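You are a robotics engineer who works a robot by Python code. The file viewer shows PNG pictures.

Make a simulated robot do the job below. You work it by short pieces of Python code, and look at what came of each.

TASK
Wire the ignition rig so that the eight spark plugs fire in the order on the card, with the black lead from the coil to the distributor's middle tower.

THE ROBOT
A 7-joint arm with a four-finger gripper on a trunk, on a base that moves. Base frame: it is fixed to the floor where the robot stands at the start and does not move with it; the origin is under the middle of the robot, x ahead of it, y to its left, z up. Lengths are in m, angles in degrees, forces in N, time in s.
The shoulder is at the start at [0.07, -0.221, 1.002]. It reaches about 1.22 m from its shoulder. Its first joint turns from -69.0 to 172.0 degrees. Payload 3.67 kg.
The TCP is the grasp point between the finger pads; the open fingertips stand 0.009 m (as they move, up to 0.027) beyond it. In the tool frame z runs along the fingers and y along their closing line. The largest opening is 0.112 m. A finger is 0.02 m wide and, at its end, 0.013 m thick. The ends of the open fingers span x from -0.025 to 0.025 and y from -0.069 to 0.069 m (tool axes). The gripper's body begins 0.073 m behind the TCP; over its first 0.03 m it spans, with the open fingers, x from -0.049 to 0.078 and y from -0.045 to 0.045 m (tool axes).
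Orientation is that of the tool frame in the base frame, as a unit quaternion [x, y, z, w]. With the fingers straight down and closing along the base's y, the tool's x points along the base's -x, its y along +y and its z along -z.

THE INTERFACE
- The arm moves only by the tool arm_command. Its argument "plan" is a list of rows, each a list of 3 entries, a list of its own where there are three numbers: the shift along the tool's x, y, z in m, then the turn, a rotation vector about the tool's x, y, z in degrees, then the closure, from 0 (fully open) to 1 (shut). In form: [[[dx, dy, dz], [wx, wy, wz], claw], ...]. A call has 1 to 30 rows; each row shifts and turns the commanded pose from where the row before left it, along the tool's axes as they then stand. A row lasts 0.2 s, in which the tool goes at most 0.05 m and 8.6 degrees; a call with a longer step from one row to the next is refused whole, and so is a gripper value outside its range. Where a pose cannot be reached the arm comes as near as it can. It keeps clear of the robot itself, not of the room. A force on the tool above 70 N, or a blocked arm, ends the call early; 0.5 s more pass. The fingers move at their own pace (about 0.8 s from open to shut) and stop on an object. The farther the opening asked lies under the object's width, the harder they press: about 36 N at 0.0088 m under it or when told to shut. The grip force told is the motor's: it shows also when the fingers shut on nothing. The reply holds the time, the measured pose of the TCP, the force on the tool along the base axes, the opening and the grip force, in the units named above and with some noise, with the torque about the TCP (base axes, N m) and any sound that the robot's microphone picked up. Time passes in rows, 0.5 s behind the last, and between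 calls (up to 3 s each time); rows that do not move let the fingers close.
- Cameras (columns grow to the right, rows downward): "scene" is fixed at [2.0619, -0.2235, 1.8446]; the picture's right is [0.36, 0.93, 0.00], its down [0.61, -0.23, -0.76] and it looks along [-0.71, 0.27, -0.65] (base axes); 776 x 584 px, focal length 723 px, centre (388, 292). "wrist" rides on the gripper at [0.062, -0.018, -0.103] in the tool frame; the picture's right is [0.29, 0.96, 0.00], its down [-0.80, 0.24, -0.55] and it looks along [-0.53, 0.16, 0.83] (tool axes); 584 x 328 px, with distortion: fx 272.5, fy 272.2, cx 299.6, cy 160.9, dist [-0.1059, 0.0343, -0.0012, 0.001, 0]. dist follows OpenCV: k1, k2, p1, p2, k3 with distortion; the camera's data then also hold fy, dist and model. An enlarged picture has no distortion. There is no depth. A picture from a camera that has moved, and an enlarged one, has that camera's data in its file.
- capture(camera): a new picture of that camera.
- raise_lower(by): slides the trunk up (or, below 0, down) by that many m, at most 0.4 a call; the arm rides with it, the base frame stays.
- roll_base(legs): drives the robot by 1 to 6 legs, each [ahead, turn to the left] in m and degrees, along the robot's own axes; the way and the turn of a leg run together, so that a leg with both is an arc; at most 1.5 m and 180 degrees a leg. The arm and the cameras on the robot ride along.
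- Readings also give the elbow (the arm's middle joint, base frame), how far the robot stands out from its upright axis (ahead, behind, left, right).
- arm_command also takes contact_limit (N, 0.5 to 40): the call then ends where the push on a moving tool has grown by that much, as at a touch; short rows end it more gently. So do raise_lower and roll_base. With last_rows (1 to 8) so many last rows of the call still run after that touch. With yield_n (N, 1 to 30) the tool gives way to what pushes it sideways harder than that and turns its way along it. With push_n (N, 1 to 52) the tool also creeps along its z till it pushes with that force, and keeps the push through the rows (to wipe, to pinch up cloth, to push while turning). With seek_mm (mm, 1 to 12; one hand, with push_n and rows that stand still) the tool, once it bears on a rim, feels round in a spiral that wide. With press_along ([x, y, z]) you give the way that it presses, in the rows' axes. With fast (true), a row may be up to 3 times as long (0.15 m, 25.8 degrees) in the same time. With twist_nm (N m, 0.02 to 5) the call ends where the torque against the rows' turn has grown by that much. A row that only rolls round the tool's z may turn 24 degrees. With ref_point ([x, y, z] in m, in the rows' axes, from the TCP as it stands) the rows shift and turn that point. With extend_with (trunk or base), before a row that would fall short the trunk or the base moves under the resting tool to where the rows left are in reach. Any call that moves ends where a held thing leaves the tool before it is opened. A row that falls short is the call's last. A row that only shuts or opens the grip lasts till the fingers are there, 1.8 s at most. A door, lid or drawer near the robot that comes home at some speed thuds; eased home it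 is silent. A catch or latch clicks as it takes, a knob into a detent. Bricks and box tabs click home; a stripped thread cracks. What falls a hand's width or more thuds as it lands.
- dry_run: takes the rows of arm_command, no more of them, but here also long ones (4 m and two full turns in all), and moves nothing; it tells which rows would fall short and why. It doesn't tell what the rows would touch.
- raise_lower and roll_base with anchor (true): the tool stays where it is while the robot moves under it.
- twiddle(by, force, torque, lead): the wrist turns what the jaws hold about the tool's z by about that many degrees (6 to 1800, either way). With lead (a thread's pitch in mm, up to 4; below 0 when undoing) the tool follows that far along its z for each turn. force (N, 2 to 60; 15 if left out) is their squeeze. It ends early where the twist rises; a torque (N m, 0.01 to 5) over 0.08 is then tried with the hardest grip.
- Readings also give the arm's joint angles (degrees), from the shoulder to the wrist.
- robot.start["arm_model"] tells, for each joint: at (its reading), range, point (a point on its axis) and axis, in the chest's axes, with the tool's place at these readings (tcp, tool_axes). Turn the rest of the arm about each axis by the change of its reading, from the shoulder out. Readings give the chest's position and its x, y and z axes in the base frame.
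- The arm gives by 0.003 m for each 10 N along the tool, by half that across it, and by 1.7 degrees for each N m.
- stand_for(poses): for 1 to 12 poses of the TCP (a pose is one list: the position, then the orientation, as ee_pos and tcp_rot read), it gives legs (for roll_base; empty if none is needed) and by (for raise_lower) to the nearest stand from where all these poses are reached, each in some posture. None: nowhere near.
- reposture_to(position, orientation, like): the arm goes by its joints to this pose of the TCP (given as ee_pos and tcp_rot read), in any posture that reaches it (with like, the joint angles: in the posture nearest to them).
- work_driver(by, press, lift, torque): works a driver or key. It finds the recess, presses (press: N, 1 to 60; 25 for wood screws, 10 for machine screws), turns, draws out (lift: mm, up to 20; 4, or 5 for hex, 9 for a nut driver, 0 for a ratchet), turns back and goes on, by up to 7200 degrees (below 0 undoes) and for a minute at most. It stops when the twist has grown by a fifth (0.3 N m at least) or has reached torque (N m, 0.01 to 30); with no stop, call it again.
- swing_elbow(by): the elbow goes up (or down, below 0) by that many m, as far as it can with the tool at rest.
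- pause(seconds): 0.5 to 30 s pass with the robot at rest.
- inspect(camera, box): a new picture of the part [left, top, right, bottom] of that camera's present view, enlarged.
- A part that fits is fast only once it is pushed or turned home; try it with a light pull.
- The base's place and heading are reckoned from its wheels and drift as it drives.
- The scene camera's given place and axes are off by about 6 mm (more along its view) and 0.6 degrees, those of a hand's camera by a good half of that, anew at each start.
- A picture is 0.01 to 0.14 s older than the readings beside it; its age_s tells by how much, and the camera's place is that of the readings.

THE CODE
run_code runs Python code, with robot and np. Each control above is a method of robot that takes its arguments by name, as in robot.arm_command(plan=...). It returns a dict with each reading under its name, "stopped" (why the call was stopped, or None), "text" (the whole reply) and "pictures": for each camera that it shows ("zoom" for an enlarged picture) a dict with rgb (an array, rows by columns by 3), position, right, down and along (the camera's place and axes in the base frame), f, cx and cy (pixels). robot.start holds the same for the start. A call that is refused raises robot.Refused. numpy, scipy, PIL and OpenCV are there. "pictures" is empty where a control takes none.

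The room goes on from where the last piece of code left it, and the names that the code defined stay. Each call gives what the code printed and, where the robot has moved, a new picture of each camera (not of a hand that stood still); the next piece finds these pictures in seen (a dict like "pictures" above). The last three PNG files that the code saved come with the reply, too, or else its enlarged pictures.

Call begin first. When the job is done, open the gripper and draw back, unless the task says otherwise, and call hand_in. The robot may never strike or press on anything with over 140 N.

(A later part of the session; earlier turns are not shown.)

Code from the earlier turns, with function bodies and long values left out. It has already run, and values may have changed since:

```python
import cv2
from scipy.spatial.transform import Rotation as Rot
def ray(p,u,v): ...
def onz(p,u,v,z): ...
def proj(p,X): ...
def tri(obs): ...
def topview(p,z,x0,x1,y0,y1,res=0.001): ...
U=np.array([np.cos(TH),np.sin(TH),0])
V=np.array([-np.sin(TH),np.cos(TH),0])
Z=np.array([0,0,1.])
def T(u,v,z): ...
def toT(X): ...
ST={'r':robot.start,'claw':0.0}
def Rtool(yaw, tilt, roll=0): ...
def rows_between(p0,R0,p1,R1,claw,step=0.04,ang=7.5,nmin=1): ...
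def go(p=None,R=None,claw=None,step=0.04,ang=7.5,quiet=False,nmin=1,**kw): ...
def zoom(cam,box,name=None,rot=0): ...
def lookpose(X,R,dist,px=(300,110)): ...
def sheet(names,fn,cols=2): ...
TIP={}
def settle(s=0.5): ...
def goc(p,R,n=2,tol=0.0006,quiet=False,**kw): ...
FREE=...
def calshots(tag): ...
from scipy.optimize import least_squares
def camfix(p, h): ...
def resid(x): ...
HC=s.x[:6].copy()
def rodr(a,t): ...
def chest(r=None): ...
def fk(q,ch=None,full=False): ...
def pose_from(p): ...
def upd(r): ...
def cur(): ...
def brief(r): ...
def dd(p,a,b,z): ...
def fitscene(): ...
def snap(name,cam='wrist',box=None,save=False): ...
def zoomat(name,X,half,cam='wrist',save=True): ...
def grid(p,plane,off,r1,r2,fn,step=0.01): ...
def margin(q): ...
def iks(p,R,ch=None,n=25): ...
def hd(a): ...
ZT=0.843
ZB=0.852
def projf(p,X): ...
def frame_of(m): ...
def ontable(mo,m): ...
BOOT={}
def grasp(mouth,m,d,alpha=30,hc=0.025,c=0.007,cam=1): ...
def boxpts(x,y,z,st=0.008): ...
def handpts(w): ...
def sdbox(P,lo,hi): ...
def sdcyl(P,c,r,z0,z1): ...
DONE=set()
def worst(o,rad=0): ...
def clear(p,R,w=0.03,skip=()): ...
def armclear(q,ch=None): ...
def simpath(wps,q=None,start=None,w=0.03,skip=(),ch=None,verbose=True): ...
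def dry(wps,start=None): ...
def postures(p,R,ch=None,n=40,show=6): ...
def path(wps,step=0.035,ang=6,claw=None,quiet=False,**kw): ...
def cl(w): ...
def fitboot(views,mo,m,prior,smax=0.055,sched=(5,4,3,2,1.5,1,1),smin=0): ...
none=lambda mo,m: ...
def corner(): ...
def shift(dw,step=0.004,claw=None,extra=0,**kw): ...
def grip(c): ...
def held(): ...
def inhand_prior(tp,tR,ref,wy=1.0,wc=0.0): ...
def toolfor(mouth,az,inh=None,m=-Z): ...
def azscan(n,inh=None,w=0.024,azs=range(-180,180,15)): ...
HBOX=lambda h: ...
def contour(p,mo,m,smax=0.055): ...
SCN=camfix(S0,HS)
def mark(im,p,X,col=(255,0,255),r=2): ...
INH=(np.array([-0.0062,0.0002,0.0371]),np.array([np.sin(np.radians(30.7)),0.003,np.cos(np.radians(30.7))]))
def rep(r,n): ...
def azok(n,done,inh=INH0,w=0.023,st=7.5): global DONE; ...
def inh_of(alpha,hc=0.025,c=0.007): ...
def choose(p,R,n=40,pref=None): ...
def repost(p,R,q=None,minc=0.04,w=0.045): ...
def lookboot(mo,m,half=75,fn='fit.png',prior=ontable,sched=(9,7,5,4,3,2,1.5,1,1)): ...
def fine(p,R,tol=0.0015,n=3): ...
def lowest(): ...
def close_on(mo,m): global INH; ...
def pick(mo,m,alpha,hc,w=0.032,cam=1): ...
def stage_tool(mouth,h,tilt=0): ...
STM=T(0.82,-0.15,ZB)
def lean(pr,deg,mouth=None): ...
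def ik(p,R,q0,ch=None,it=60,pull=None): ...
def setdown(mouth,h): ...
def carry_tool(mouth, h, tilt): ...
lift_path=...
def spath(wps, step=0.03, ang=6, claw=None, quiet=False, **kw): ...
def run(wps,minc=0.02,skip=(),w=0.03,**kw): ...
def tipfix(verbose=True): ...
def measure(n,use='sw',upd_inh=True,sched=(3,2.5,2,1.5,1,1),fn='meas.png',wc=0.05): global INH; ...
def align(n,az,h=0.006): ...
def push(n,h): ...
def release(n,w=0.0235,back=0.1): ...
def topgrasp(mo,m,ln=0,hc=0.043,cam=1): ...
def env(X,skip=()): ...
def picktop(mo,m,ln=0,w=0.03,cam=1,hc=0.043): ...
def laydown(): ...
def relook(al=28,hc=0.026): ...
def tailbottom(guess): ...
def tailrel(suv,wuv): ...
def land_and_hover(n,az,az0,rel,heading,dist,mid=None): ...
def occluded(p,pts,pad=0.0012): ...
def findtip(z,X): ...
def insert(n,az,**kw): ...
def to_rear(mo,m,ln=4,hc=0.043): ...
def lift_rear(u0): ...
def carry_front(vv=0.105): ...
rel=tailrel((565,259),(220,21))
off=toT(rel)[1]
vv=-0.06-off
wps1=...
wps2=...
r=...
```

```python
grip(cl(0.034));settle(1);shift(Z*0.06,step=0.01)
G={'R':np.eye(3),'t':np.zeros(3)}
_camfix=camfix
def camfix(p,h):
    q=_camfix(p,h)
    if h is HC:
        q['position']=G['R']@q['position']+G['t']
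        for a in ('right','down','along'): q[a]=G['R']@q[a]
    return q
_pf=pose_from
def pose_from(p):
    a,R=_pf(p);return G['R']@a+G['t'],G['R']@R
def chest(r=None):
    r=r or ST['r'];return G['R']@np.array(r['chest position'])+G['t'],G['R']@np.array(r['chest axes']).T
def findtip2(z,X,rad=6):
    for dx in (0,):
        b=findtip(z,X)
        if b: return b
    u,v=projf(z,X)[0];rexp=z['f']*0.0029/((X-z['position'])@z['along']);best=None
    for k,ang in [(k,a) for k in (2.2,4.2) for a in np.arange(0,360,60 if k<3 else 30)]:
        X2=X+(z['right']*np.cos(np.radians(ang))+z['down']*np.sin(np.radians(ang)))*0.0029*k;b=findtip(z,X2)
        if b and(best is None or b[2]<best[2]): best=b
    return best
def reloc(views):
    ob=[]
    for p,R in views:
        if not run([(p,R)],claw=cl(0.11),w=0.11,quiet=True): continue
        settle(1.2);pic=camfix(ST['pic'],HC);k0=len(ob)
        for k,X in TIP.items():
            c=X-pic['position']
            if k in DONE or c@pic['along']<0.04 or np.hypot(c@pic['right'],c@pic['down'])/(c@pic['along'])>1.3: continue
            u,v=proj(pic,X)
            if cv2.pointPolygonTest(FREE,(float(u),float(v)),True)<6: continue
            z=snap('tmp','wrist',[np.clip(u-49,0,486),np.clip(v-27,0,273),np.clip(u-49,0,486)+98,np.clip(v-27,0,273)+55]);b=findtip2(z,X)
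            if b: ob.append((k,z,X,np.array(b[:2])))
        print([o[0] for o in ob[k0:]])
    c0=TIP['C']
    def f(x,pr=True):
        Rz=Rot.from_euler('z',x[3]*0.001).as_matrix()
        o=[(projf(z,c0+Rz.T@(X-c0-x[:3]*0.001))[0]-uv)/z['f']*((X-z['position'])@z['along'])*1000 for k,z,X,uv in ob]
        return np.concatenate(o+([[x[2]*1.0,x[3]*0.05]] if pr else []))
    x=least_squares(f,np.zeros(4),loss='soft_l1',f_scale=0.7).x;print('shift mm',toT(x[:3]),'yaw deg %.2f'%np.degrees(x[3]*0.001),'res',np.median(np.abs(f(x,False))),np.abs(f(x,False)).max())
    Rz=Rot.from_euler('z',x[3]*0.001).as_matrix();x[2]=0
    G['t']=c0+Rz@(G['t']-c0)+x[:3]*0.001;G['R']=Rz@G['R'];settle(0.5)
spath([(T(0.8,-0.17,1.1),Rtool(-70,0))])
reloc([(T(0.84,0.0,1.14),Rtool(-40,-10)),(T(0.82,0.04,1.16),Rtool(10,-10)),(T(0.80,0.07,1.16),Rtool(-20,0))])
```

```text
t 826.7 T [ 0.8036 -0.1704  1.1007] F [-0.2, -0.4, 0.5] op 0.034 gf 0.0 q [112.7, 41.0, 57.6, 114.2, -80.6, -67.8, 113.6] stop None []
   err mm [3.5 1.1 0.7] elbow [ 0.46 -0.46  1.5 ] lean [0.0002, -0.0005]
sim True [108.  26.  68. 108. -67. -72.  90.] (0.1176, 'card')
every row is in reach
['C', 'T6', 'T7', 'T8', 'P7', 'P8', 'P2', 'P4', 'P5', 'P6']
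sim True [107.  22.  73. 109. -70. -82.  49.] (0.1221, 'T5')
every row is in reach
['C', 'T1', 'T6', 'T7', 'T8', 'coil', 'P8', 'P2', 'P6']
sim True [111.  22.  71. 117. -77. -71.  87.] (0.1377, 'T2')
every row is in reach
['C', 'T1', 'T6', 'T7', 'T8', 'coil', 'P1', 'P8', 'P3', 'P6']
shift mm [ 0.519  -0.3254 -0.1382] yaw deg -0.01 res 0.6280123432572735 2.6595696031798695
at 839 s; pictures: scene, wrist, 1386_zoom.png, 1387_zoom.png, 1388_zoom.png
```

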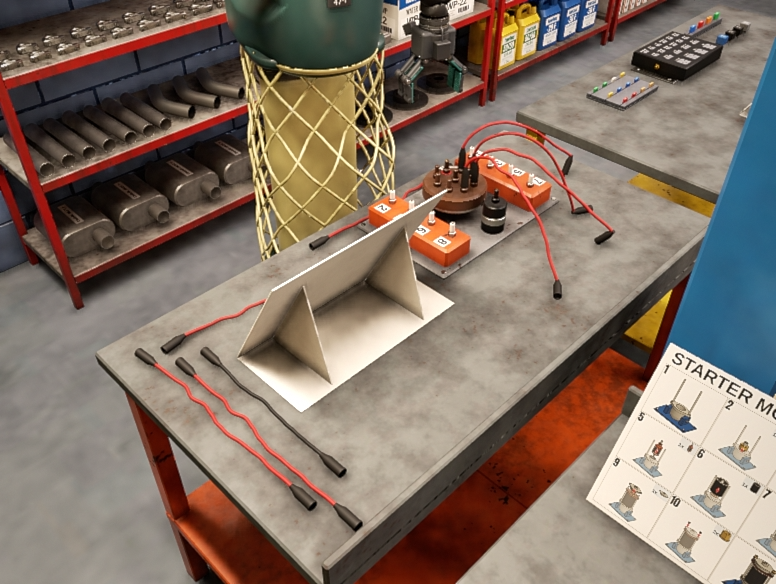

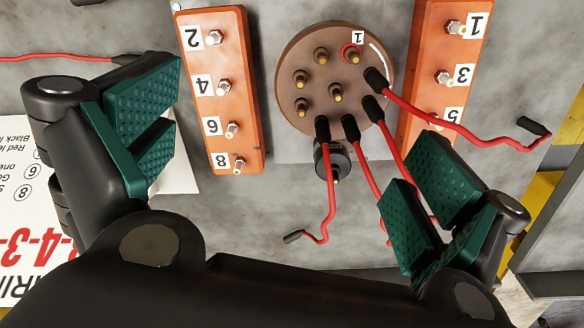

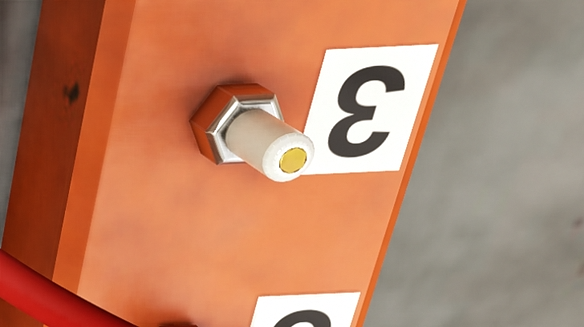

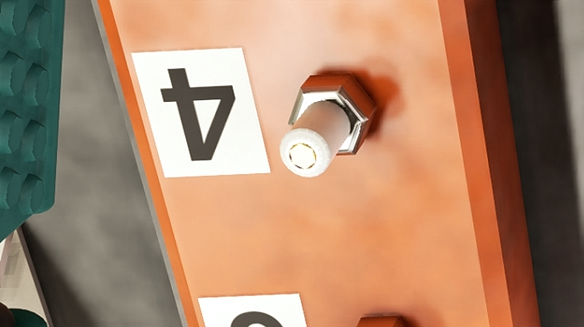

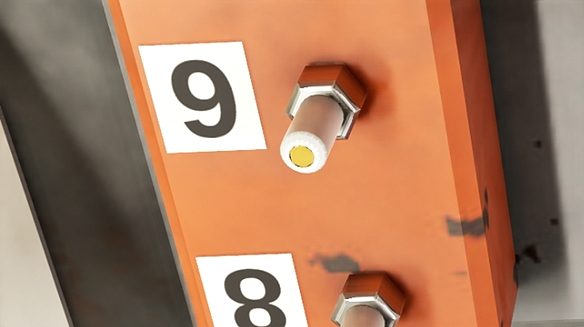

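```python
w=camfix(seen['wrist'],HC);print(toT(onz(w,110,58,ZB)))
mo=T(0.815,-0.155,ZB);m=hd(80);pg,Rg=grasp(mo,m,-Z,28,0.026)
if run([(T(0.8,-0.15,1.08),Rtool(-70,0)),(T(0.8,-0.2,1.0),Rtool(-100,-30)),(pg+Z*0.055-m*0.025,Rg)],claw=cl(0.045),ang=5): mo,m=lookboot(mo,m,half=90,sched=(12,10,8,6,4,3,2,1.5,1,1))
```

```text
[ 0.8043 -0.2195  0.852 ]
sim True [ 71.  55.  80.  92. -30. -55.  78.] (0.057, 'table')
every row is in reach
t 847.5 T [ 0.8061 -0.2108  0.933 ] F [-1.0, 0.2, 0.6] op 0.0452 gf 0.1 q [71.5, 54.8, 79.4, 92.0, -30.4, -54.6, 77.9] stop None []
   err mm [0.6 1.5 1.1] elbow [ 0.35 -0.5   1.25] lean [0.0002, -0.0007]
boot [ 0.816  -0.1659  0.852 ] heading 83.3 mz 0.00 (0.04, 0.04, 86) moved mm [  1.0298 -10.8549  -0.041 ]
at 849 s; pictures: scene, wrist, fit.png
```

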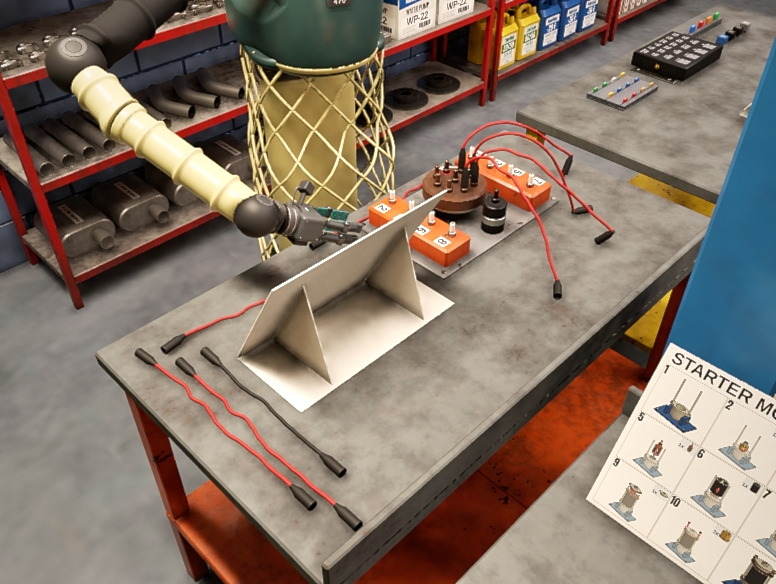

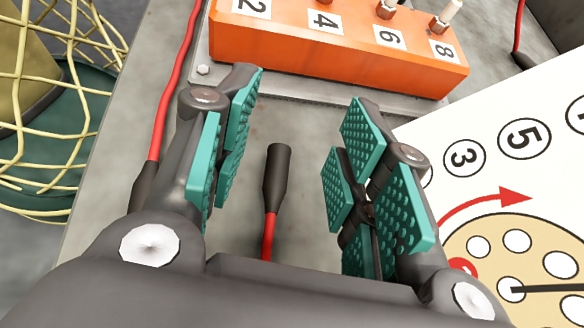

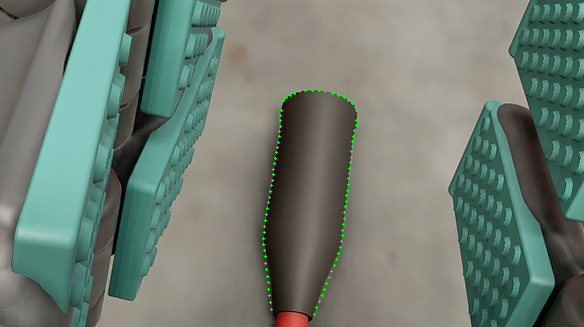

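```python
r=upd(robot.swing_elbow(by=0.2));brief(r);print(toT(r['elbow']))
if pick(mo,m,28,0.026,0.034):
    wps=lift_path()[:-1]+[toolfor(T(0.95,0.05,1.36),-10)]
    r=run(wps);settle(4);azok('T6',DONE,INH,st=3.75)
```

```text
t 851.1 T [ 0.8049 -0.2114  0.9337] F [-1.5, 0.1, 0.4] op 0.0452 gf 0.0 q [105.5, 34.2, 21.0, 92.2, 26.7, -53.4, 35.8] stop None []
[ 0.5062 -0.4378  1.4415]
pre err [ 0.4551 -0.26   -0.2128]
touch z 0.8437 [0.2, 0.05, 1.96] off [-1.3451  1.5501 -1.1607]
grip 0.0185 35.9 [-0.1, -0.36, 0.16]
INH (array([-0.0055,  0.    ,  0.0409]), array([0.4738, 0.    , 0.8806]))
sim True [162.  -6.  33. 107. -28. -30.  40.] (0.0401, 'table')
every row is in reach
t 873.3 T [0.9278 0.0532 1.3944] F [-0.3, -0.1, -0.3] op 0.0179 gf 36.1 q [153.5, 5.4, 43.8, 107.4, -54.2, -40.1, 59.9] stop None []
   err mm [ 1.9 -0.3  1. ] elbow [ 0.45 -0.13  1.81] lean [0.0003, -0.0004]
T6  -7.5:1 -3.75:2 0:3 3.75:2 7.5:1 60:1 63.75:3 67.5:4 71.25:4 75:5 78.75:5 82.5:6 86.25:6 90:6 93.75:6 97.5:5 101.25:4 105:3 108.75:2 112.5:1 116.25:1 120:1 123.75:2 127.5:2 131.25:2 135:2 138.75:1
at 878 s; pictures: scene, wrist
```

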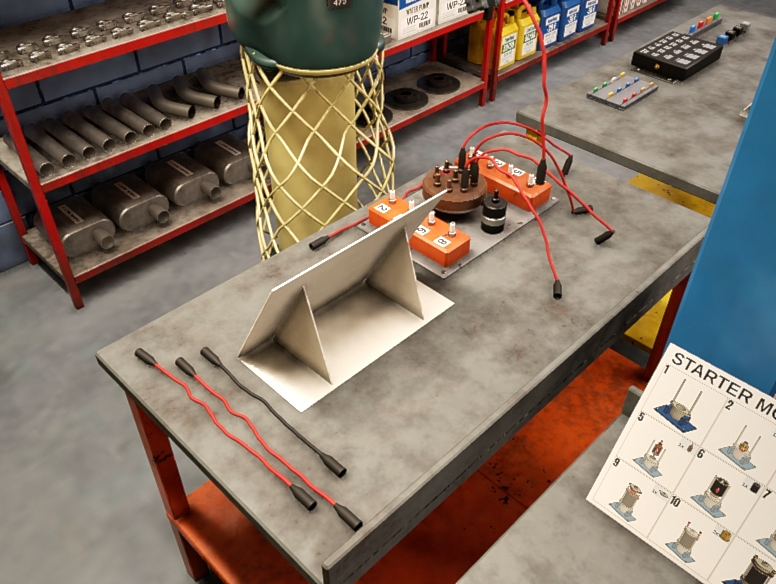

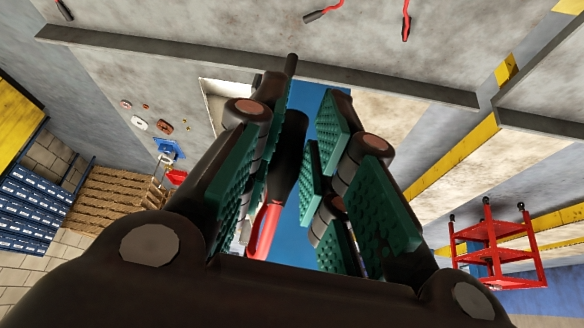

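```python
rel=tailrel((539,183),(293,54));n='T6';az=0
res=land_and_hover(n,az,-10,rel,-25,0.345)
if res and np.linalg.norm((res[0]-TIP[n])[:2])<0.005: insert(n,az)
```

```text
tail bottom [1.1339 0.0213 1.0898] [0.0028, 0.0028] rel [ 0.1821 -0.0272 -0.2712]
land [ 1.1811 -0.0743  0.843 ] m0 [ 0.9991 -0.0471  1.1142]
sim True [142.   2.  30. 107. -66. -24.  65.] (0.1095, 'card')
every row is in reach
t 881.3 T [ 0.9767 -0.0429  1.2259] F [-0.3, -0.6, -0.4] op 0.0179 gf 35.6 q [142.5, 1.4, 29.5, 107.0, -66.0, -23.3, 64.6] stop None []
   err mm [ 1.3  0.6 -1.7] elbow [ 0.54 -0.14  1.75] lean [0.0002, -0.0002]
sim True [137. -23.  23. 123.  14.  19.  -5.] (0.0148, 'T5')
every row is in reach
t 890.3 T [0.8447 0.072  1.0168] F [-0.1, 0.4, -0.5] op 0.0179 gf 35.4 q [124.7, -1.5, 36.0, 122.7, -130.5, -33.9, 122.6] stop None []
   err mm [0.2 0.7 0.8] elbow [ 0.64 -0.15  1.63] lean [0.0003, -0.0002]
tipfix ['C', 'T1', 'T6', 'T8', 'P8', 'P3', 'P5'] dx [-0.08  0.54 -0.47] res 0.75
inhand [-3.7  0.4 40.2] alpha 34.3 by 0.010 (0.13, 0.06, 78)
mouth-tip (u,v,z) mm [-1.2  0.8 20.3] axis [-0.107  0.004 -0.994]
tipfix ['T1', 'T8', 'P7', 'P8', 'P6'] dx [ 0.55  0.08 -0.67] res 0.52
inhand [-3.9  0.3 40.9] alpha 33.8 by 0.005 (0.21, 0.09, 67)
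mouth-tip (u,v,z) mm [ 0.3 -1.8  6. ] axis [ 0.009 -0.006 -1.   ]
tipfix ['T1', 'T8', 'P8', 'P5', 'P6'] dx [ 0.39 -0.02 -0.48] res 0.56
inhand [-3.9  0.2 41.3] alpha 33.3 by 0.003 (0.18, 0.01, 73)
mouth-tip (u,v,z) mm [-0.4  1.6  5. ] axis [ 0.016 -0.01  -1.   ]
tipfix ['T1', 'T8', 'P7', 'P8', 'P6'] dx [-0.3   1.03 -0.89] res 0.56
inhand [-3.7  0.5 41.1] alpha 34.1 by 0.010 (0.18, 0.02, 70)
mouth-tip (u,v,z) mm [0.1 0.9 4.9] axis [ 0.004 -0.001 -1.   ]
mouth-tip [-1.3 -0.5 -2.7] F [0.2 0.8 0.2] op 0.0179 []
mouth-tip [-0.6 -0.3 -6.6] F [1.  1.4 0. ] op 0.0179 []
mouth-tip [-1.2 -0.3 -9. ] F [ 1.9 -0.3  2.6] op 0.0179 []
mouth-tip [ -0.5   0.1 -11.1] F [0.3 0.5 3.1] op 0.0179 []
mouth-tip [ -1.6  -0.7 -14.2] F [1.9 2.4 2.7] op 0.0179 []
mouth-tip [ -0.1  -0.1 -15.3] F [2.2 2.9 5.1] op 0.0179 []
mouth-tip [ -1.7   0.2 -14.9] F [0.8 0.9 7.2] op 0.0179 []
mouth-tip [ -0.5   0.  -18.5] F [ 1.2  0.5 11. ] op 0.0179 []
mouth-tip [ -0.8  -0.6 -17.6] F [ 1.5 -0.5 12.9] op 0.0179 []
mouth-tip [ -0.1   0.5 -20.7] F [ 1.1  0.7 11.7] op 0.0179 ['heard: snap']
pull test mouth-tip [ -1.3  -0.5 -20.4] F [-1.5  0.9 -9. ] op 0.0179 []
mouth-tip [  0.5   1.2 -20.5] F [-1.9  0.7  4. ] op 0.0179 []
mouth-tip [-21.8  -0.5   4.9] F [-0.9 -0.1  0. ] op 0.0234 []
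INSERTED T6
at 927 s; pictures: scene, wrist, meas.png, s.png, s2.png
```

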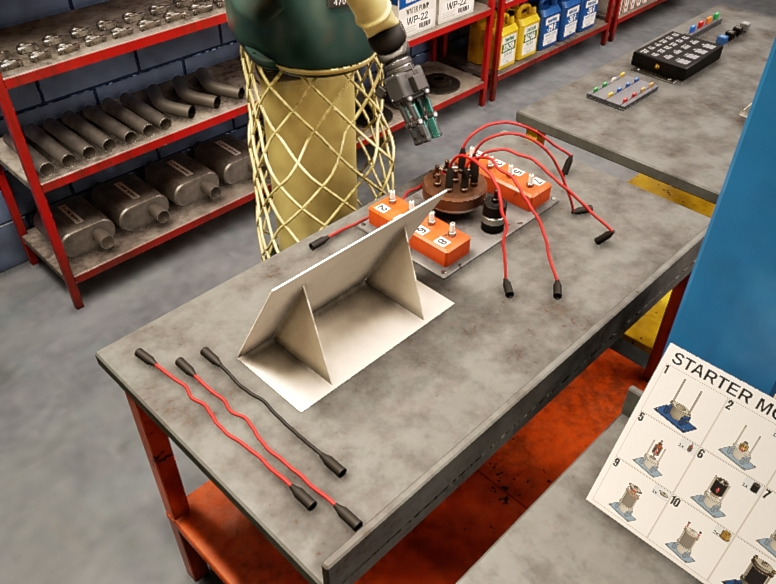

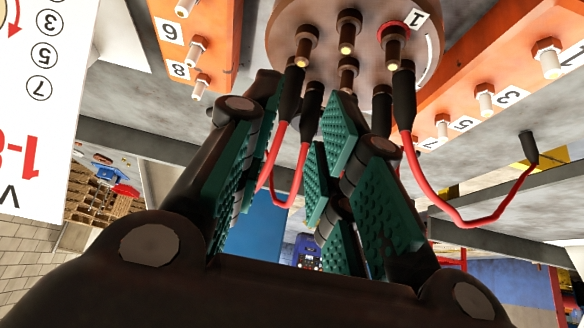

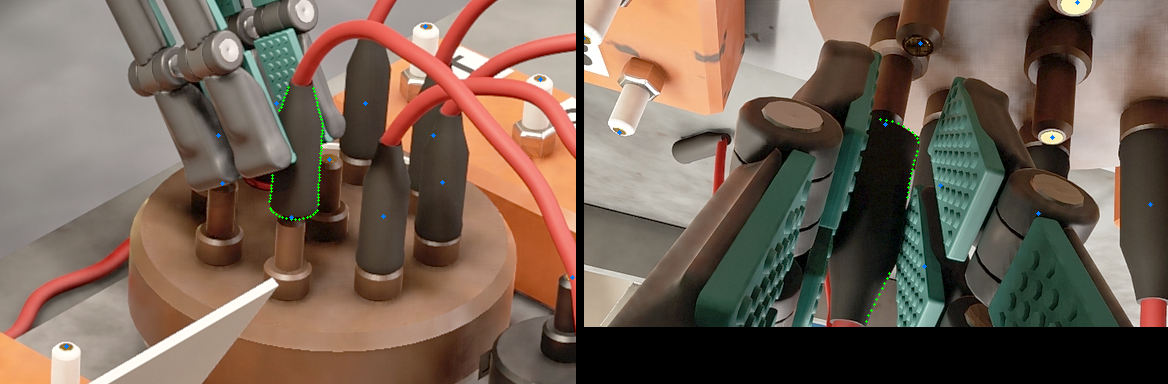

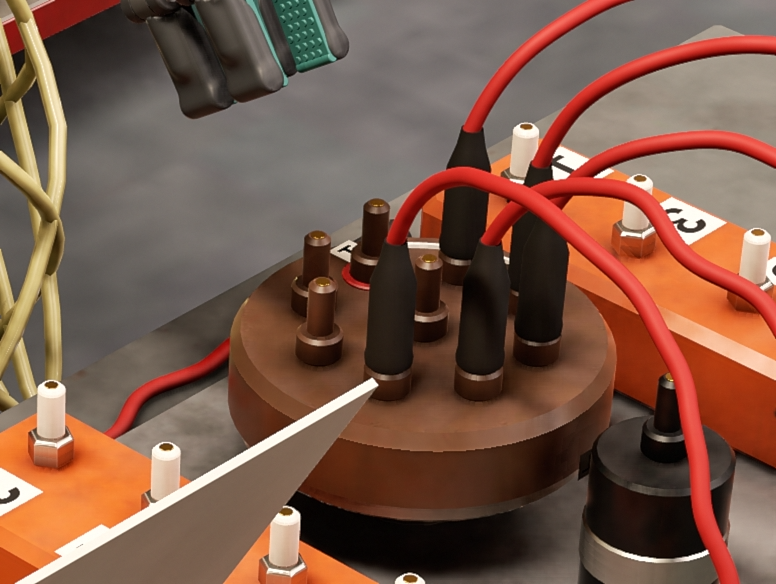

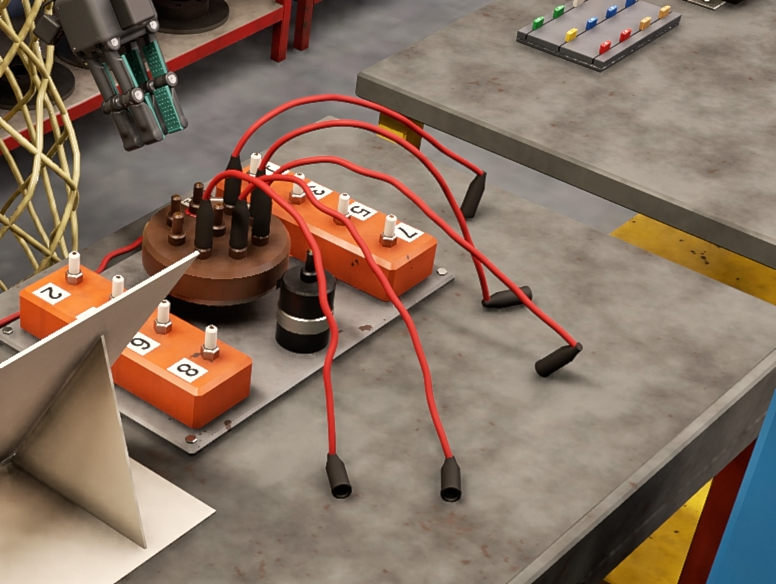

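```python
def release(n,w=0.0235,back=0.1,dirn=None):
    r=ST['r'];F=np.array(r['mean force'])
    for i in range(7):
        r=shift(np.r_[F[:2]*0.0001,min(0.0028,max(0.0006,(F[2]+3.5)*0.00028))],step=0.0007,extra=3);F=np.array(r['mean force'])
        if F[2]<-2.8: break
    print('pull test',end=' ');rep(r,n);okp=F[2]<-2.8 and TIP[n][2]-held()[0][2]>0.017
    r=shift(F*np.array([0.00013,0.00013,0.0003]),step=0.0007,extra=3);rep(r,n)
    if not okp: return False
    r=grip(cl(w));r=settle();R=cur()[1];dv=-R[:,2] if dirn is None else dirn
    r=shift(dv*0.035,step=0.004,contact_limit=5);rep(r,n)
    if 'stopped' in r['text']: return False
    DONE.add(n)
    if back: spath([(cur()[0]+dv*(back-0.035),R)],step=0.02,quiet=True)
    return True
mo,m=BOOT['K1'];mo=mo+U*0.005;pg,Rg=topgrasp(mo,m,0,0.032);print(clear(pg,Rg,0.03))
wps=[(T(0.76,-0.05,1.2),Rtool(0,15)),(T(0.78,-0.4,1.18),Rtool(0,0)),(pg+Z*0.2-U*0.02,Rg),(pg+Z*0.08+m*0.01,Rg)]
simpath(wps+[(pg,Rg)])
if run(wps,claw=cl(0.04)): mo,m=lookboot(mo,m,half=90,sched=(12,10,8,6,4,3,2,1.5,1,1))
```

```text
((0.004, 'table'), (0.0462, 'card'))
 -> [ 0.76 -0.05  1.2 ] ok [ 162.  -23.    9.  130. -120.   23.  120.] [(0.0867, 'T6'), (0.1751, 'T2'), (0.2822, 'T2')]
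 -> [ 0.78 -0.4   1.18] ok [ 137.  -11.  -27.  103. -144.   46.  117.] [(0.2231, 'card'), (0.2577, 'card'), (0.3226, 'card')]
 -> [ 0.8206 -0.6031  1.068 ] ok [ 117.    5.  -32.   74. -145.   52.  120.] [(0.1293, 'card'), (0.1648, 'card'), (0.2309, 'card')]
 -> [ 0.8306 -0.6022  0.948 ] ok [ 107.    6.  -29.   68. -143.   47.  120.] [(0.0598, 'card'), (0.0953, 'card'), (0.1614, 'card')]
 -> [ 0.8406 -0.6031  0.868 ] ok [  99.    8.  -27.   61. -142.   45.  122.] [(0.004, 'table'), (0.0462, 'card'), (0.1123, 'card')]
sim True [ 107.    6.  -29.   68. -143.   47.  120.] (0.0598, 'card')
every row is in reach
t 936.2 T [ 0.8298 -0.6027  0.9488] F [-0.6, 0.3, 0.3] op 0.0404 gf 0.1 q [108.7, 39.4, 24.7, 68.9, -48.9, -50.3, -11.9] stop None []
   err mm [-0.6 -0.8  0.8] elbow [ 0.46 -0.46  1.46] lean [0.0003, -0.0007]
boot [ 0.8356 -0.6041  0.8521] heading 179.6 mz -0.00 (0.15, -0.15, 86) moved mm [ 2.0356 -1.5906  0.0829]
at 937 s; pictures: scene, wrist, fit.png
```

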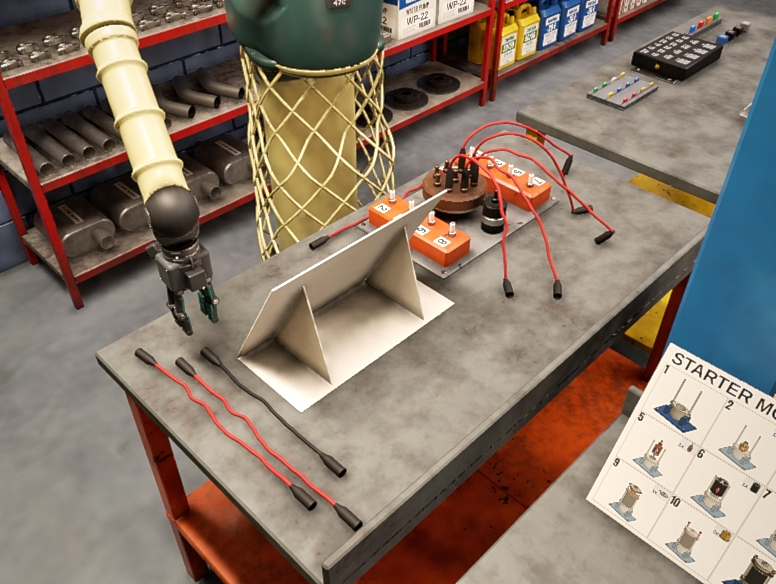

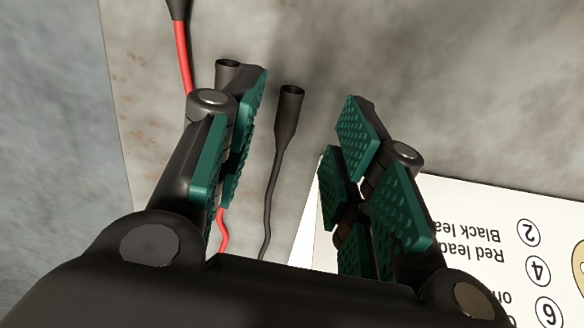

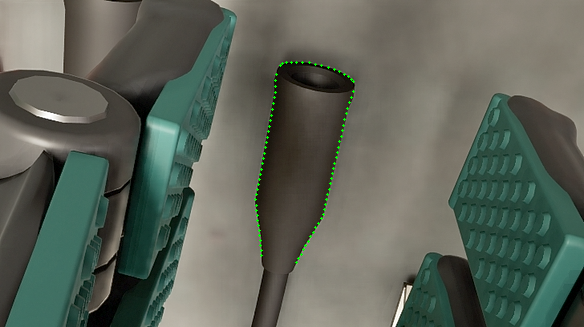

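```python
def lift_right():
    p,R=cur();c=toT(held()[0])
    wps=[(p+Z*0.05,R),stage_tool(T(c[0]-0.02,min(c[1],-0.625),1.05),180),stage_tool(T(0.78,-0.63,1.25),180),lean(stage_tool(T(0.76,-0.62,1.33),180),10)]
    if not run(wps,minc=0.0,step=0.025): return None
    settle(2)
    wps=[lean(stage_tool(T(0.76,-0.55,1.33),130,10),10),lean(stage_tool(T(0.785,-0.42,1.30),80,20),10)]
    r=run(wps,step=0.02,ang=4);settle(4);return r
if picktop(mo,m,0,0.03,hc=0.032): lift_right()
```

```text
pre err [-0.1659 -1.454   1.1048]
touch z 0.8466 [-0.3, -0.08, -0.01] off [ 0.7551 -1.3668 -0.372 ]
grip 0.0181 35.9 [-0.12, 0.2, 0.06]
INH (array([0.0081, 0.    , 0.0178]), array([ 1.    ,  0.    , -0.0015]))
sim True [145.  50.  23.  79. -52. -71. -17.] (0.0361, 'card')
every row is in reach
t 954.1 T [ 0.7626 -0.6184  1.3464] F [0.4, -0.6, -0.3] op 0.0181 gf 35.7 q [146.1, 50.0, 22.6, 80.1, -51.6, -70.3, -17.0] stop None []
   err mm [-2.8  0.5 -2.5] elbow [ 0.27 -0.46  1.63] lean [0.0002, -0.0008]
sim True [156.  15.   1. 107. -45. -42. 104.] (0.2832, 'card')
every row is in reach
t 965.4 T [ 0.7814 -0.4209  1.3201] F [-0.4, -0.2, -1.0] op 0.0181 gf 36.1 q [156.5, 14.9, 0.7, 107.0, -44.8, -41.6, 104.1] stop None []
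   err mm [-0.2  0.6  1. ] elbow [ 0.38 -0.23  1.8 ] lean [0.0002, -0.0004]
at 970 s; pictures: scene, wrist
```

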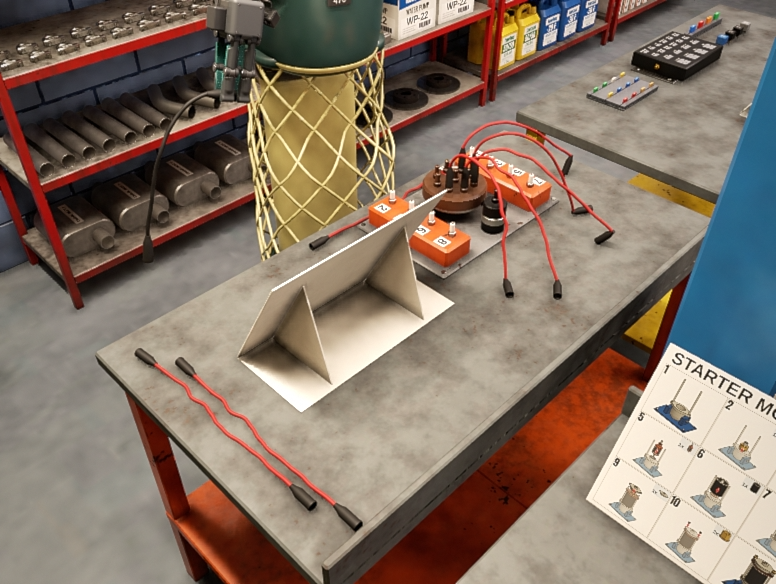

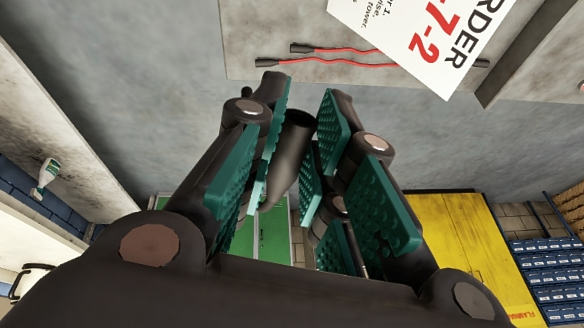

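```python
rel=tailrel((148,262),(247,88));rt=toT(rel)
def laydown2(rel,land=(0.765,-0.60)):
    m0=T(land[0],land[1],ZT)-rel;c=toT(m0);print('m0',c)
    if not run([lean(stage_tool(m0+Z*0.04,80,20),10)],step=0.015): return None
    settle(2);f=toT(STM)
    wps=[lean(stage_tool(m0-Z*0.01,80,20),8),stage_tool(T(c[0]*0.6+f[0]*0.4,c[1]*0.65+f[1]*0.35,c[2]-0.12),80,5),stage_tool(T(0.81,-0.24,0.98),80,-10),stage_tool(STM+Z*0.04,80,-10)]
    return run(wps,step=0.02,ang=4)
if laydown2(rel): mo,m=relook(23,0.027)
```

```text
tail bottom [ 0.7369 -0.6237  1.0316] [0.0039, 0.0039] rel [-0.0482 -0.2044 -0.2694]
m0 [ 0.8132 -0.3956  1.1124]
sim True [143.   8.  -1. 108. -48. -27. 114.] (0.184, 'card')
every row is in reach
t 973.8 T [ 0.8087 -0.398   1.173 ] F [0.2, 0.2, -0.8] op 0.0181 gf 36.1 q [143.4, 8.7, -0.8, 108.3, -49.3, -27.6, 115.1] stop None []
   err mm [-0.4 -1.2  1.5] elbow [ 0.5  -0.22  1.75] lean [0.0002, -0.0004]
sim True [116.  13.  18. 106. -40. -19. 113.] (0.0401, 'table')
every row is in reach
t 982.2 T [ 0.8211 -0.1614  0.9076] F [0.3, -0.3, 0.0] op 0.0181 gf 36.0 q [116.3, 12.8, 17.9, 105.4, -39.7, -19.0, 113.2] stop None []
   err mm [ 2.9  0.8 -0.5] elbow [ 0.61 -0.29  1.55] lean [0.0002, -0.0002]
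down at [ 0.8208 -0.1482  0.8499]
sim True [ 81.  51.  62.  89. -11. -54.  62.] (0.0443, 'bankR')
every row is in reach
t 995.9 T [ 0.8078 -0.2089  0.9209] F [0.1, -0.7, -0.1] op 0.0443 gf 0.0 q [80.9, 50.8, 61.3, 88.4, -9.7, -54.2, 61.2] stop None []
   err mm [-1.8 -1.  -0.3] elbow [ 0.39 -0.5   1.29] lean [0.0002, -0.0005]
boot [ 0.8191 -0.1503  0.852 ] heading 79.9 mz 0.00 (0.07, 0.02, 86) moved mm [-1.722  -2.1791 -0.0454]
at 997 s; pictures: scene, wrist, fit.png
```

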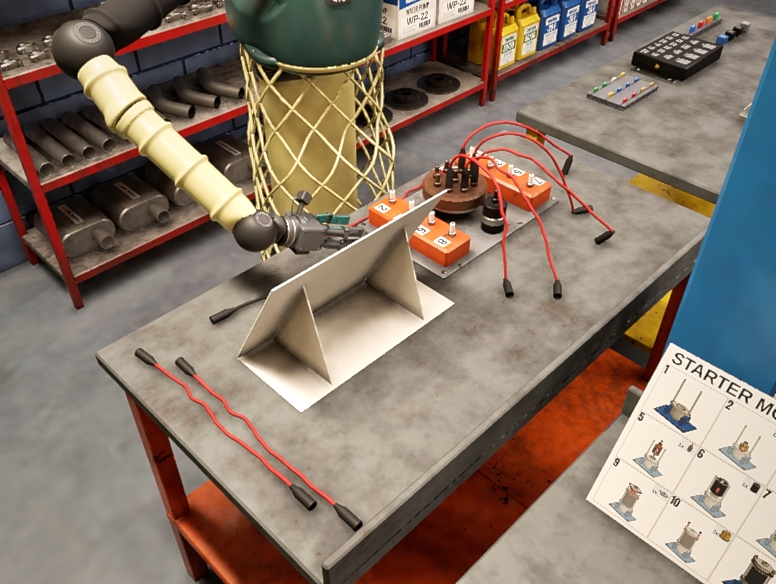

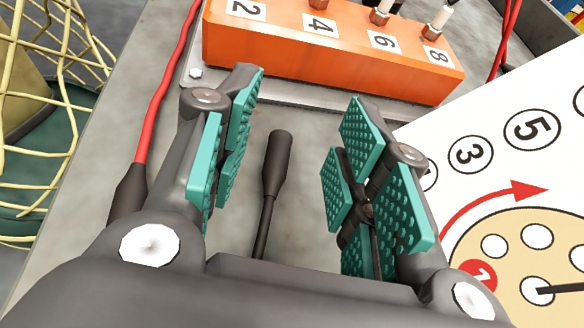

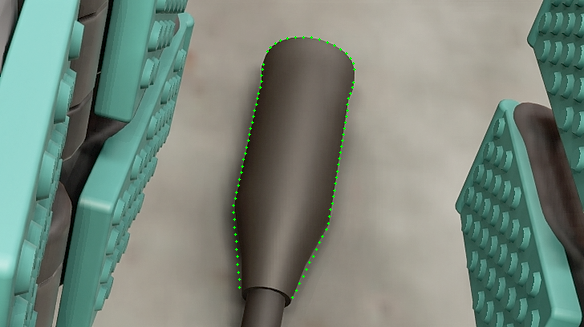

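```python
r=upd(robot.swing_elbow(by=0.15));print(toT(r['elbow']))
if pick(mo,m,23,0.027,0.034):
    wps=lift_path()[:-1]+[toolfor(T(0.96,0.13,1.37),5)]
    r=run(wps);settle(4);azok('C',DONE,INH,st=3.75)
    snap('w','wrist',[200,30,400,222],save=True)
```

```text
[ 0.5555 -0.4024  1.4369]
pre err [-0.8701  0.0814  0.1949]
touch z 0.8432 [-0.68, 0.58, 1.41] off [-1.5859  0.3285 -1.7272]
grip 0.0181 35.7 [0.35, 0.22, 0.55]
INH (array([-0.0079,  0.    ,  0.0418]), array([0.3878, 0.    , 0.9218]))
sim True [159.  -7.  38. 101. -18. -37.  21.] (0.0402, 'table')
every row is in reach
t 1020.8 T [0.9385 0.1319 1.4036] F [-0.3, -0.1, -0.7] op 0.0181 gf 36.0 q [147.5, 4.7, 52.2, 101.1, -48.1, -46.5, 42.9] stop None []
   err mm [ 0.1  4.4 -1.8] elbow [ 0.49 -0.14  1.78] lean [0.0004, -0.0003]
C  18.75:1 22.5:3
at 1025 s; pictures: scene, wrist, w.png
```

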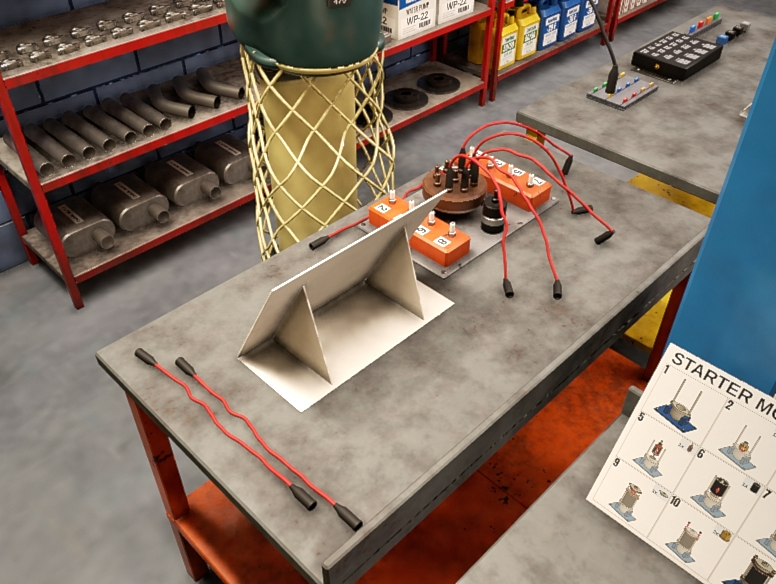

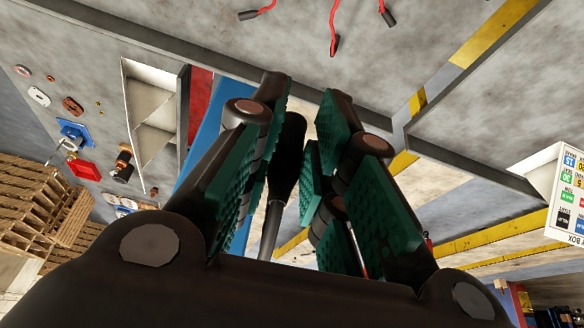

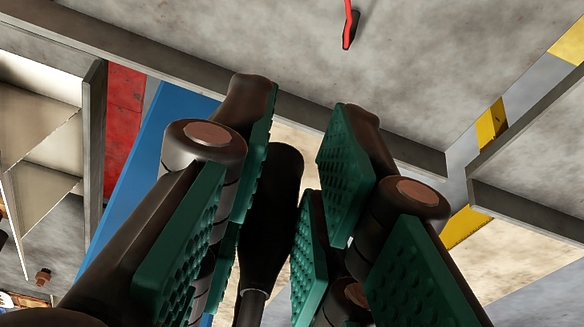

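```python
def rel_plane(suv,az):
    o,d=ray(SCN,*suv);c=held()[0];nrm=hd(az+90);X=o+d*((c-o)@nrm)/(d@nrm);print('tail',toT(X),'rel',toT(X-c));return X-c
rel=rel_plane((609,92),3);n='C';az=22.5
res=land_and_hover(n,az,5,rel,8,0.36)
snap('s2','scene',[360,80,700,335],save=True);
```

```text
tail [1.1813 0.1453 1.2571] rel [ 0.2194  0.0115 -0.1108]
land [1.2073 0.1648 0.843 ] m0 [0.9879 0.1533 0.9538]
sim True [134. -20.  30. 103. -63. -12.  66.] (0.0643, 'T4')
every row is in reach
t 1030.4 T [0.9645 0.148  1.0695] F [0.1, 0.0, -0.8] op 0.0181 gf 35.8 q [131.7, -15.9, 33.5, 103.0, -73.7, -17.0, 72.6] stop None []
   err mm [ 1.4 -3.   0.3] elbow [ 0.64 -0.01  1.66] lean [0.0002, -0.0001]
sim True [ 128.   -4.   34.  122. -128.  -19.  103.] (-0.0011, 'T5')
NOT MOVED
at 1033 s; pictures: scene, wrist, s2.png
```

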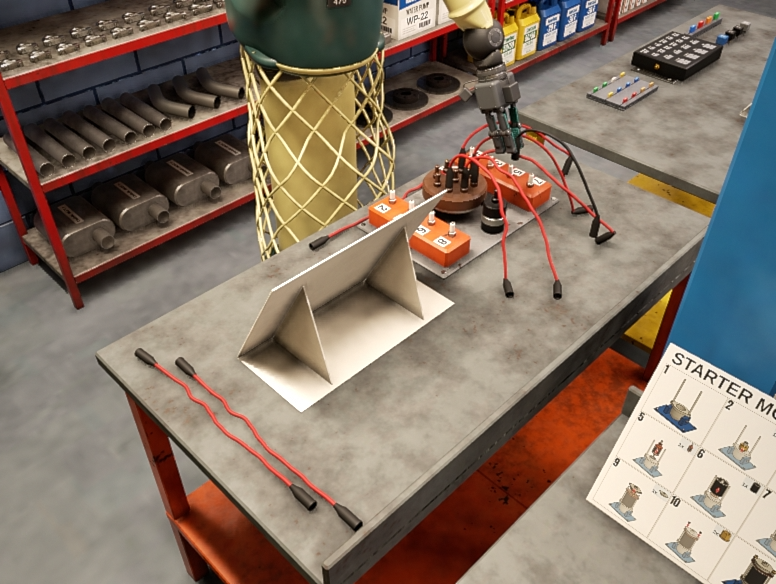

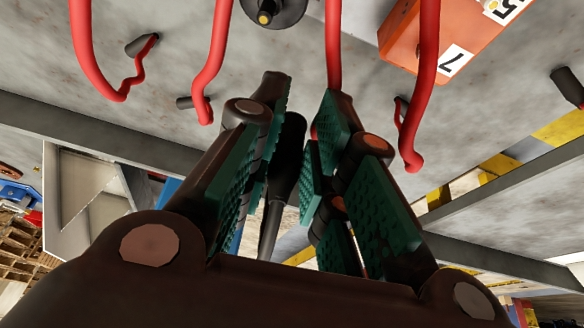

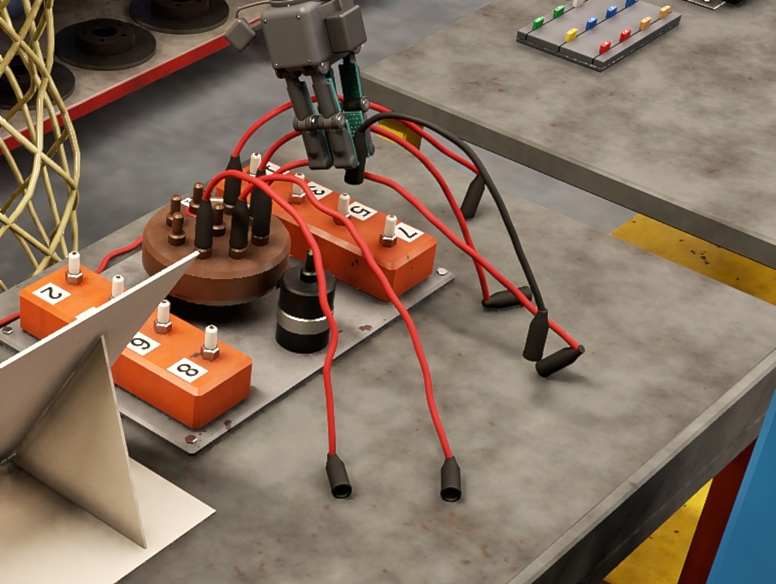

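```python
c=held()[0]
wps=[toolfor(c+Z*0.07,5),toolfor(TIP[n]+Z*0.135,5),toolfor(TIP[n]+Z*0.075,5),toolfor(TIP[n]+Z*0.06,az),toolfor(TIP[n]+Z*0.035,az)]
if run(wps,minc=0.005,step=0.015,ang=4):
    settle(2);res=measure(n);azok('C',DONE,INH,st=3.75)
snap('s2','scene',[360,80,700,335],save=True);
```

```text
sim True [137. -17.  26. 122.   3.   9. -19.] (0.0217, 'T6')
every row is in reach
t 1041.4 T [0.8292 0.107  1.0321] F [0.5, 0.0, 0.5] op 0.0181 gf 36.3 q [128.3, -3.3, 35.2, 122.1, -125.1, -19.6, 99.7] stop None []
   err mm [-0.4  1.2 -1.4] elbow [ 0.63 -0.13  1.66] lean [0.0002, -0.0001]
tipfix ['C', 'T1', 'T7', 'T8', 'P1', 'P3'] dx [ 0.3   0.44 -0.06] res 0.49
inhand [-7.7  0.4 41.9] alpha 23.3 by 0.011 (0.08, -0.01, 51)
mouth-tip (u,v,z) mm [ 0.3  2.  33.4] axis [-0.011  0.006 -1.   ]
C  18.75:1 22.5:3
at 1044 s; pictures: scene, wrist, meas.png, s2.png
```

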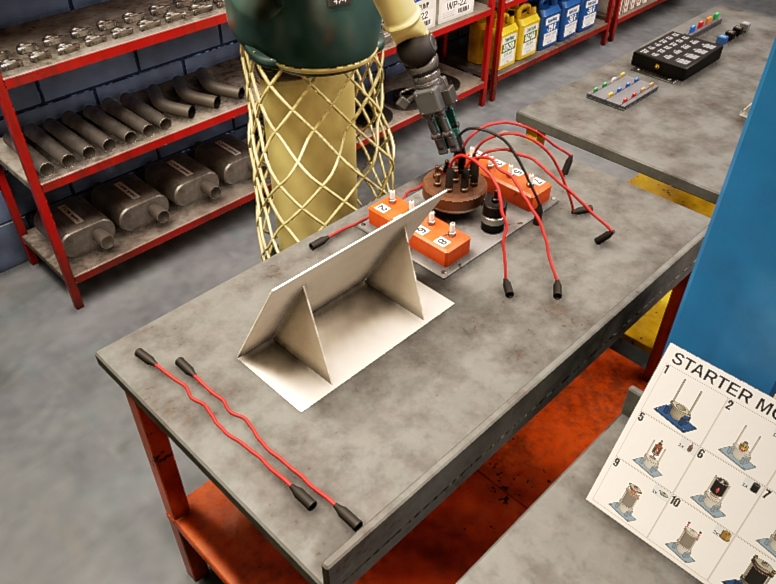

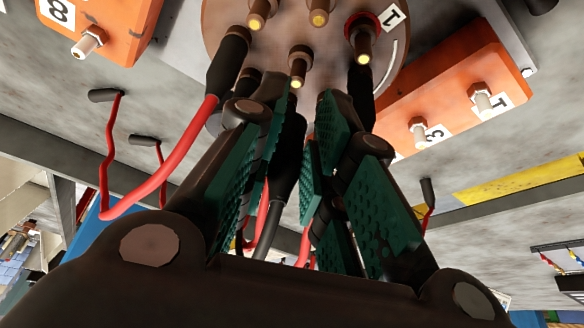

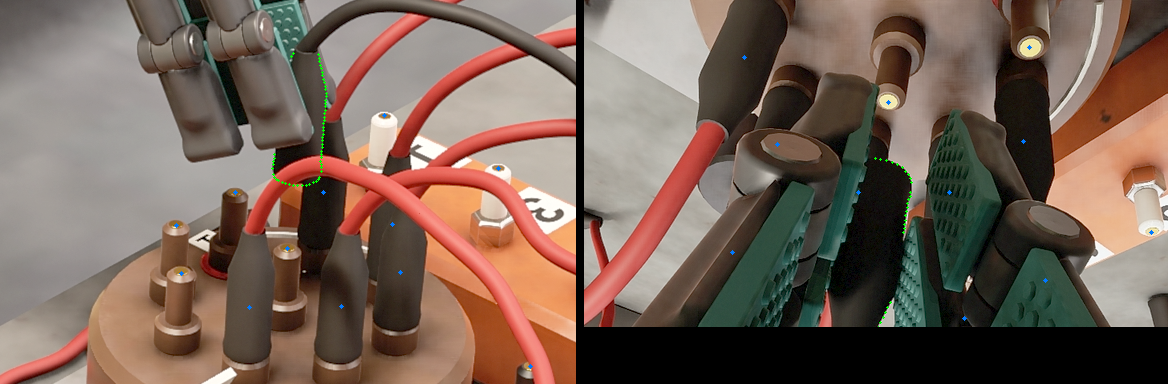

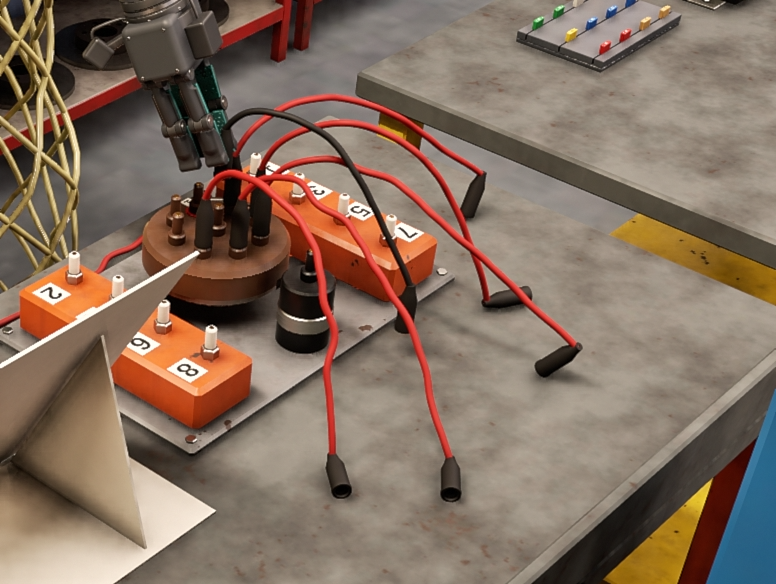

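```python
INH=(np.array([-0.0077,0.0002,0.0419]),np.array([np.sin(np.radians(23.2)),0.003,np.cos(np.radians(23.2))]))
def align(n,az,h=0.006,wc=0.3):
    spath([toolfor(TIP[n]+Z*h,az)],step=0.005,ang=2,quiet=True,contact_limit=6);settle(0.7)
    for i in range(4):
        a,b=measure(n,wc=wc,upd_inh=False);e=TIP[n]-a;e[2]=0
        if np.linalg.norm(e)<0.0008: break
        if np.linalg.norm(e)>0.006: return None
        shift(e*0.7,step=0.001,extra=2)
        if np.linalg.norm(e)<0.0014: break
    return a[2]-TIP[n][2]
insert(n,az)
```

```text
tipfix ['T1', 'T7', 'T8', 'P1'] dx [-0.18 -0.49 -0.79] res 0.29
inhand [-7.   0.2 40.8] alpha 24.4 by 0.007 (0.14, 0.05, 58)
mouth-tip (u,v,z) mm [ 0.2 -1.6  5.7] axis [-0.016 -0.001 -1.   ]
tipfix ['T1', 'T7', 'T8', 'P1', 'P6'] dx [ 0.71 -0.2  -0.56] res 0.61
inhand [-7.5  0.4 41.5] alpha 23.9 by 0.009 (0.12, 0.05, 55)
mouth-tip (u,v,z) mm [0.6 0.3 5.4] axis [-0.009  0.001 -1.   ]
mouth-tip [-0.5  2.5 -2.2] F [ 0.4 -1.   1. ] op 0.0181 []
mouth-tip [-0.4  1.  -2.3] F [ 0.1 -4.   7.3] op 0.0181 []
mouth-tip [-0.3  0.3 -8.4] F [-2.1 -3.   2.5] op 0.0181 []
mouth-tip [-0.3 -1.4 -9.5] F [ 0.  -1.1  3.8] op 0.0181 []
mouth-tip [ -0.3  -1.5 -12.5] F [ 0.4 -0.3  3.1] op 0.0181 []
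mouth-tip [ -0.4  -0.8 -16.1] F [ 2.6 -0.2  2.5] op 0.0181 []
mouth-tip [ -0.4  -0.3 -16.1] F [ 1.8 -1.4  5. ] op 0.0181 []
mouth-tip [ -0.5  -1.  -16.2] F [ 0.3 -0.5  9.1] op 0.0181 []
mouth-tip [ -0.8   0.1 -17.6] F [ 1.9  1.4 11.2] op 0.0181 []
mouth-tip [ -0.8  -1.5 -19.7] F [0.9 3.3 8.9] op 0.0181 []
mouth-tip [  0.7  -0.3 -22.7] F [-1.1 -2.4 11.8] op 0.0181 ['heard: snap']
pull test mouth-tip [  1.2   0.3 -21.7] F [-0.8  0.6 -4.9] op 0.0181 []
mouth-tip [ -0.2  -0.8 -21.6] F [ 0.7 -1.2  0. ] op 0.0181 []
mouth-tip [-12.9  -7.8  10.1] F [ 0.2 -0.1 -0.5] op 0.0232 []
INSERTED C
at 1078 s; pictures: scene, wrist, meas.png, s.png, s2.png
```

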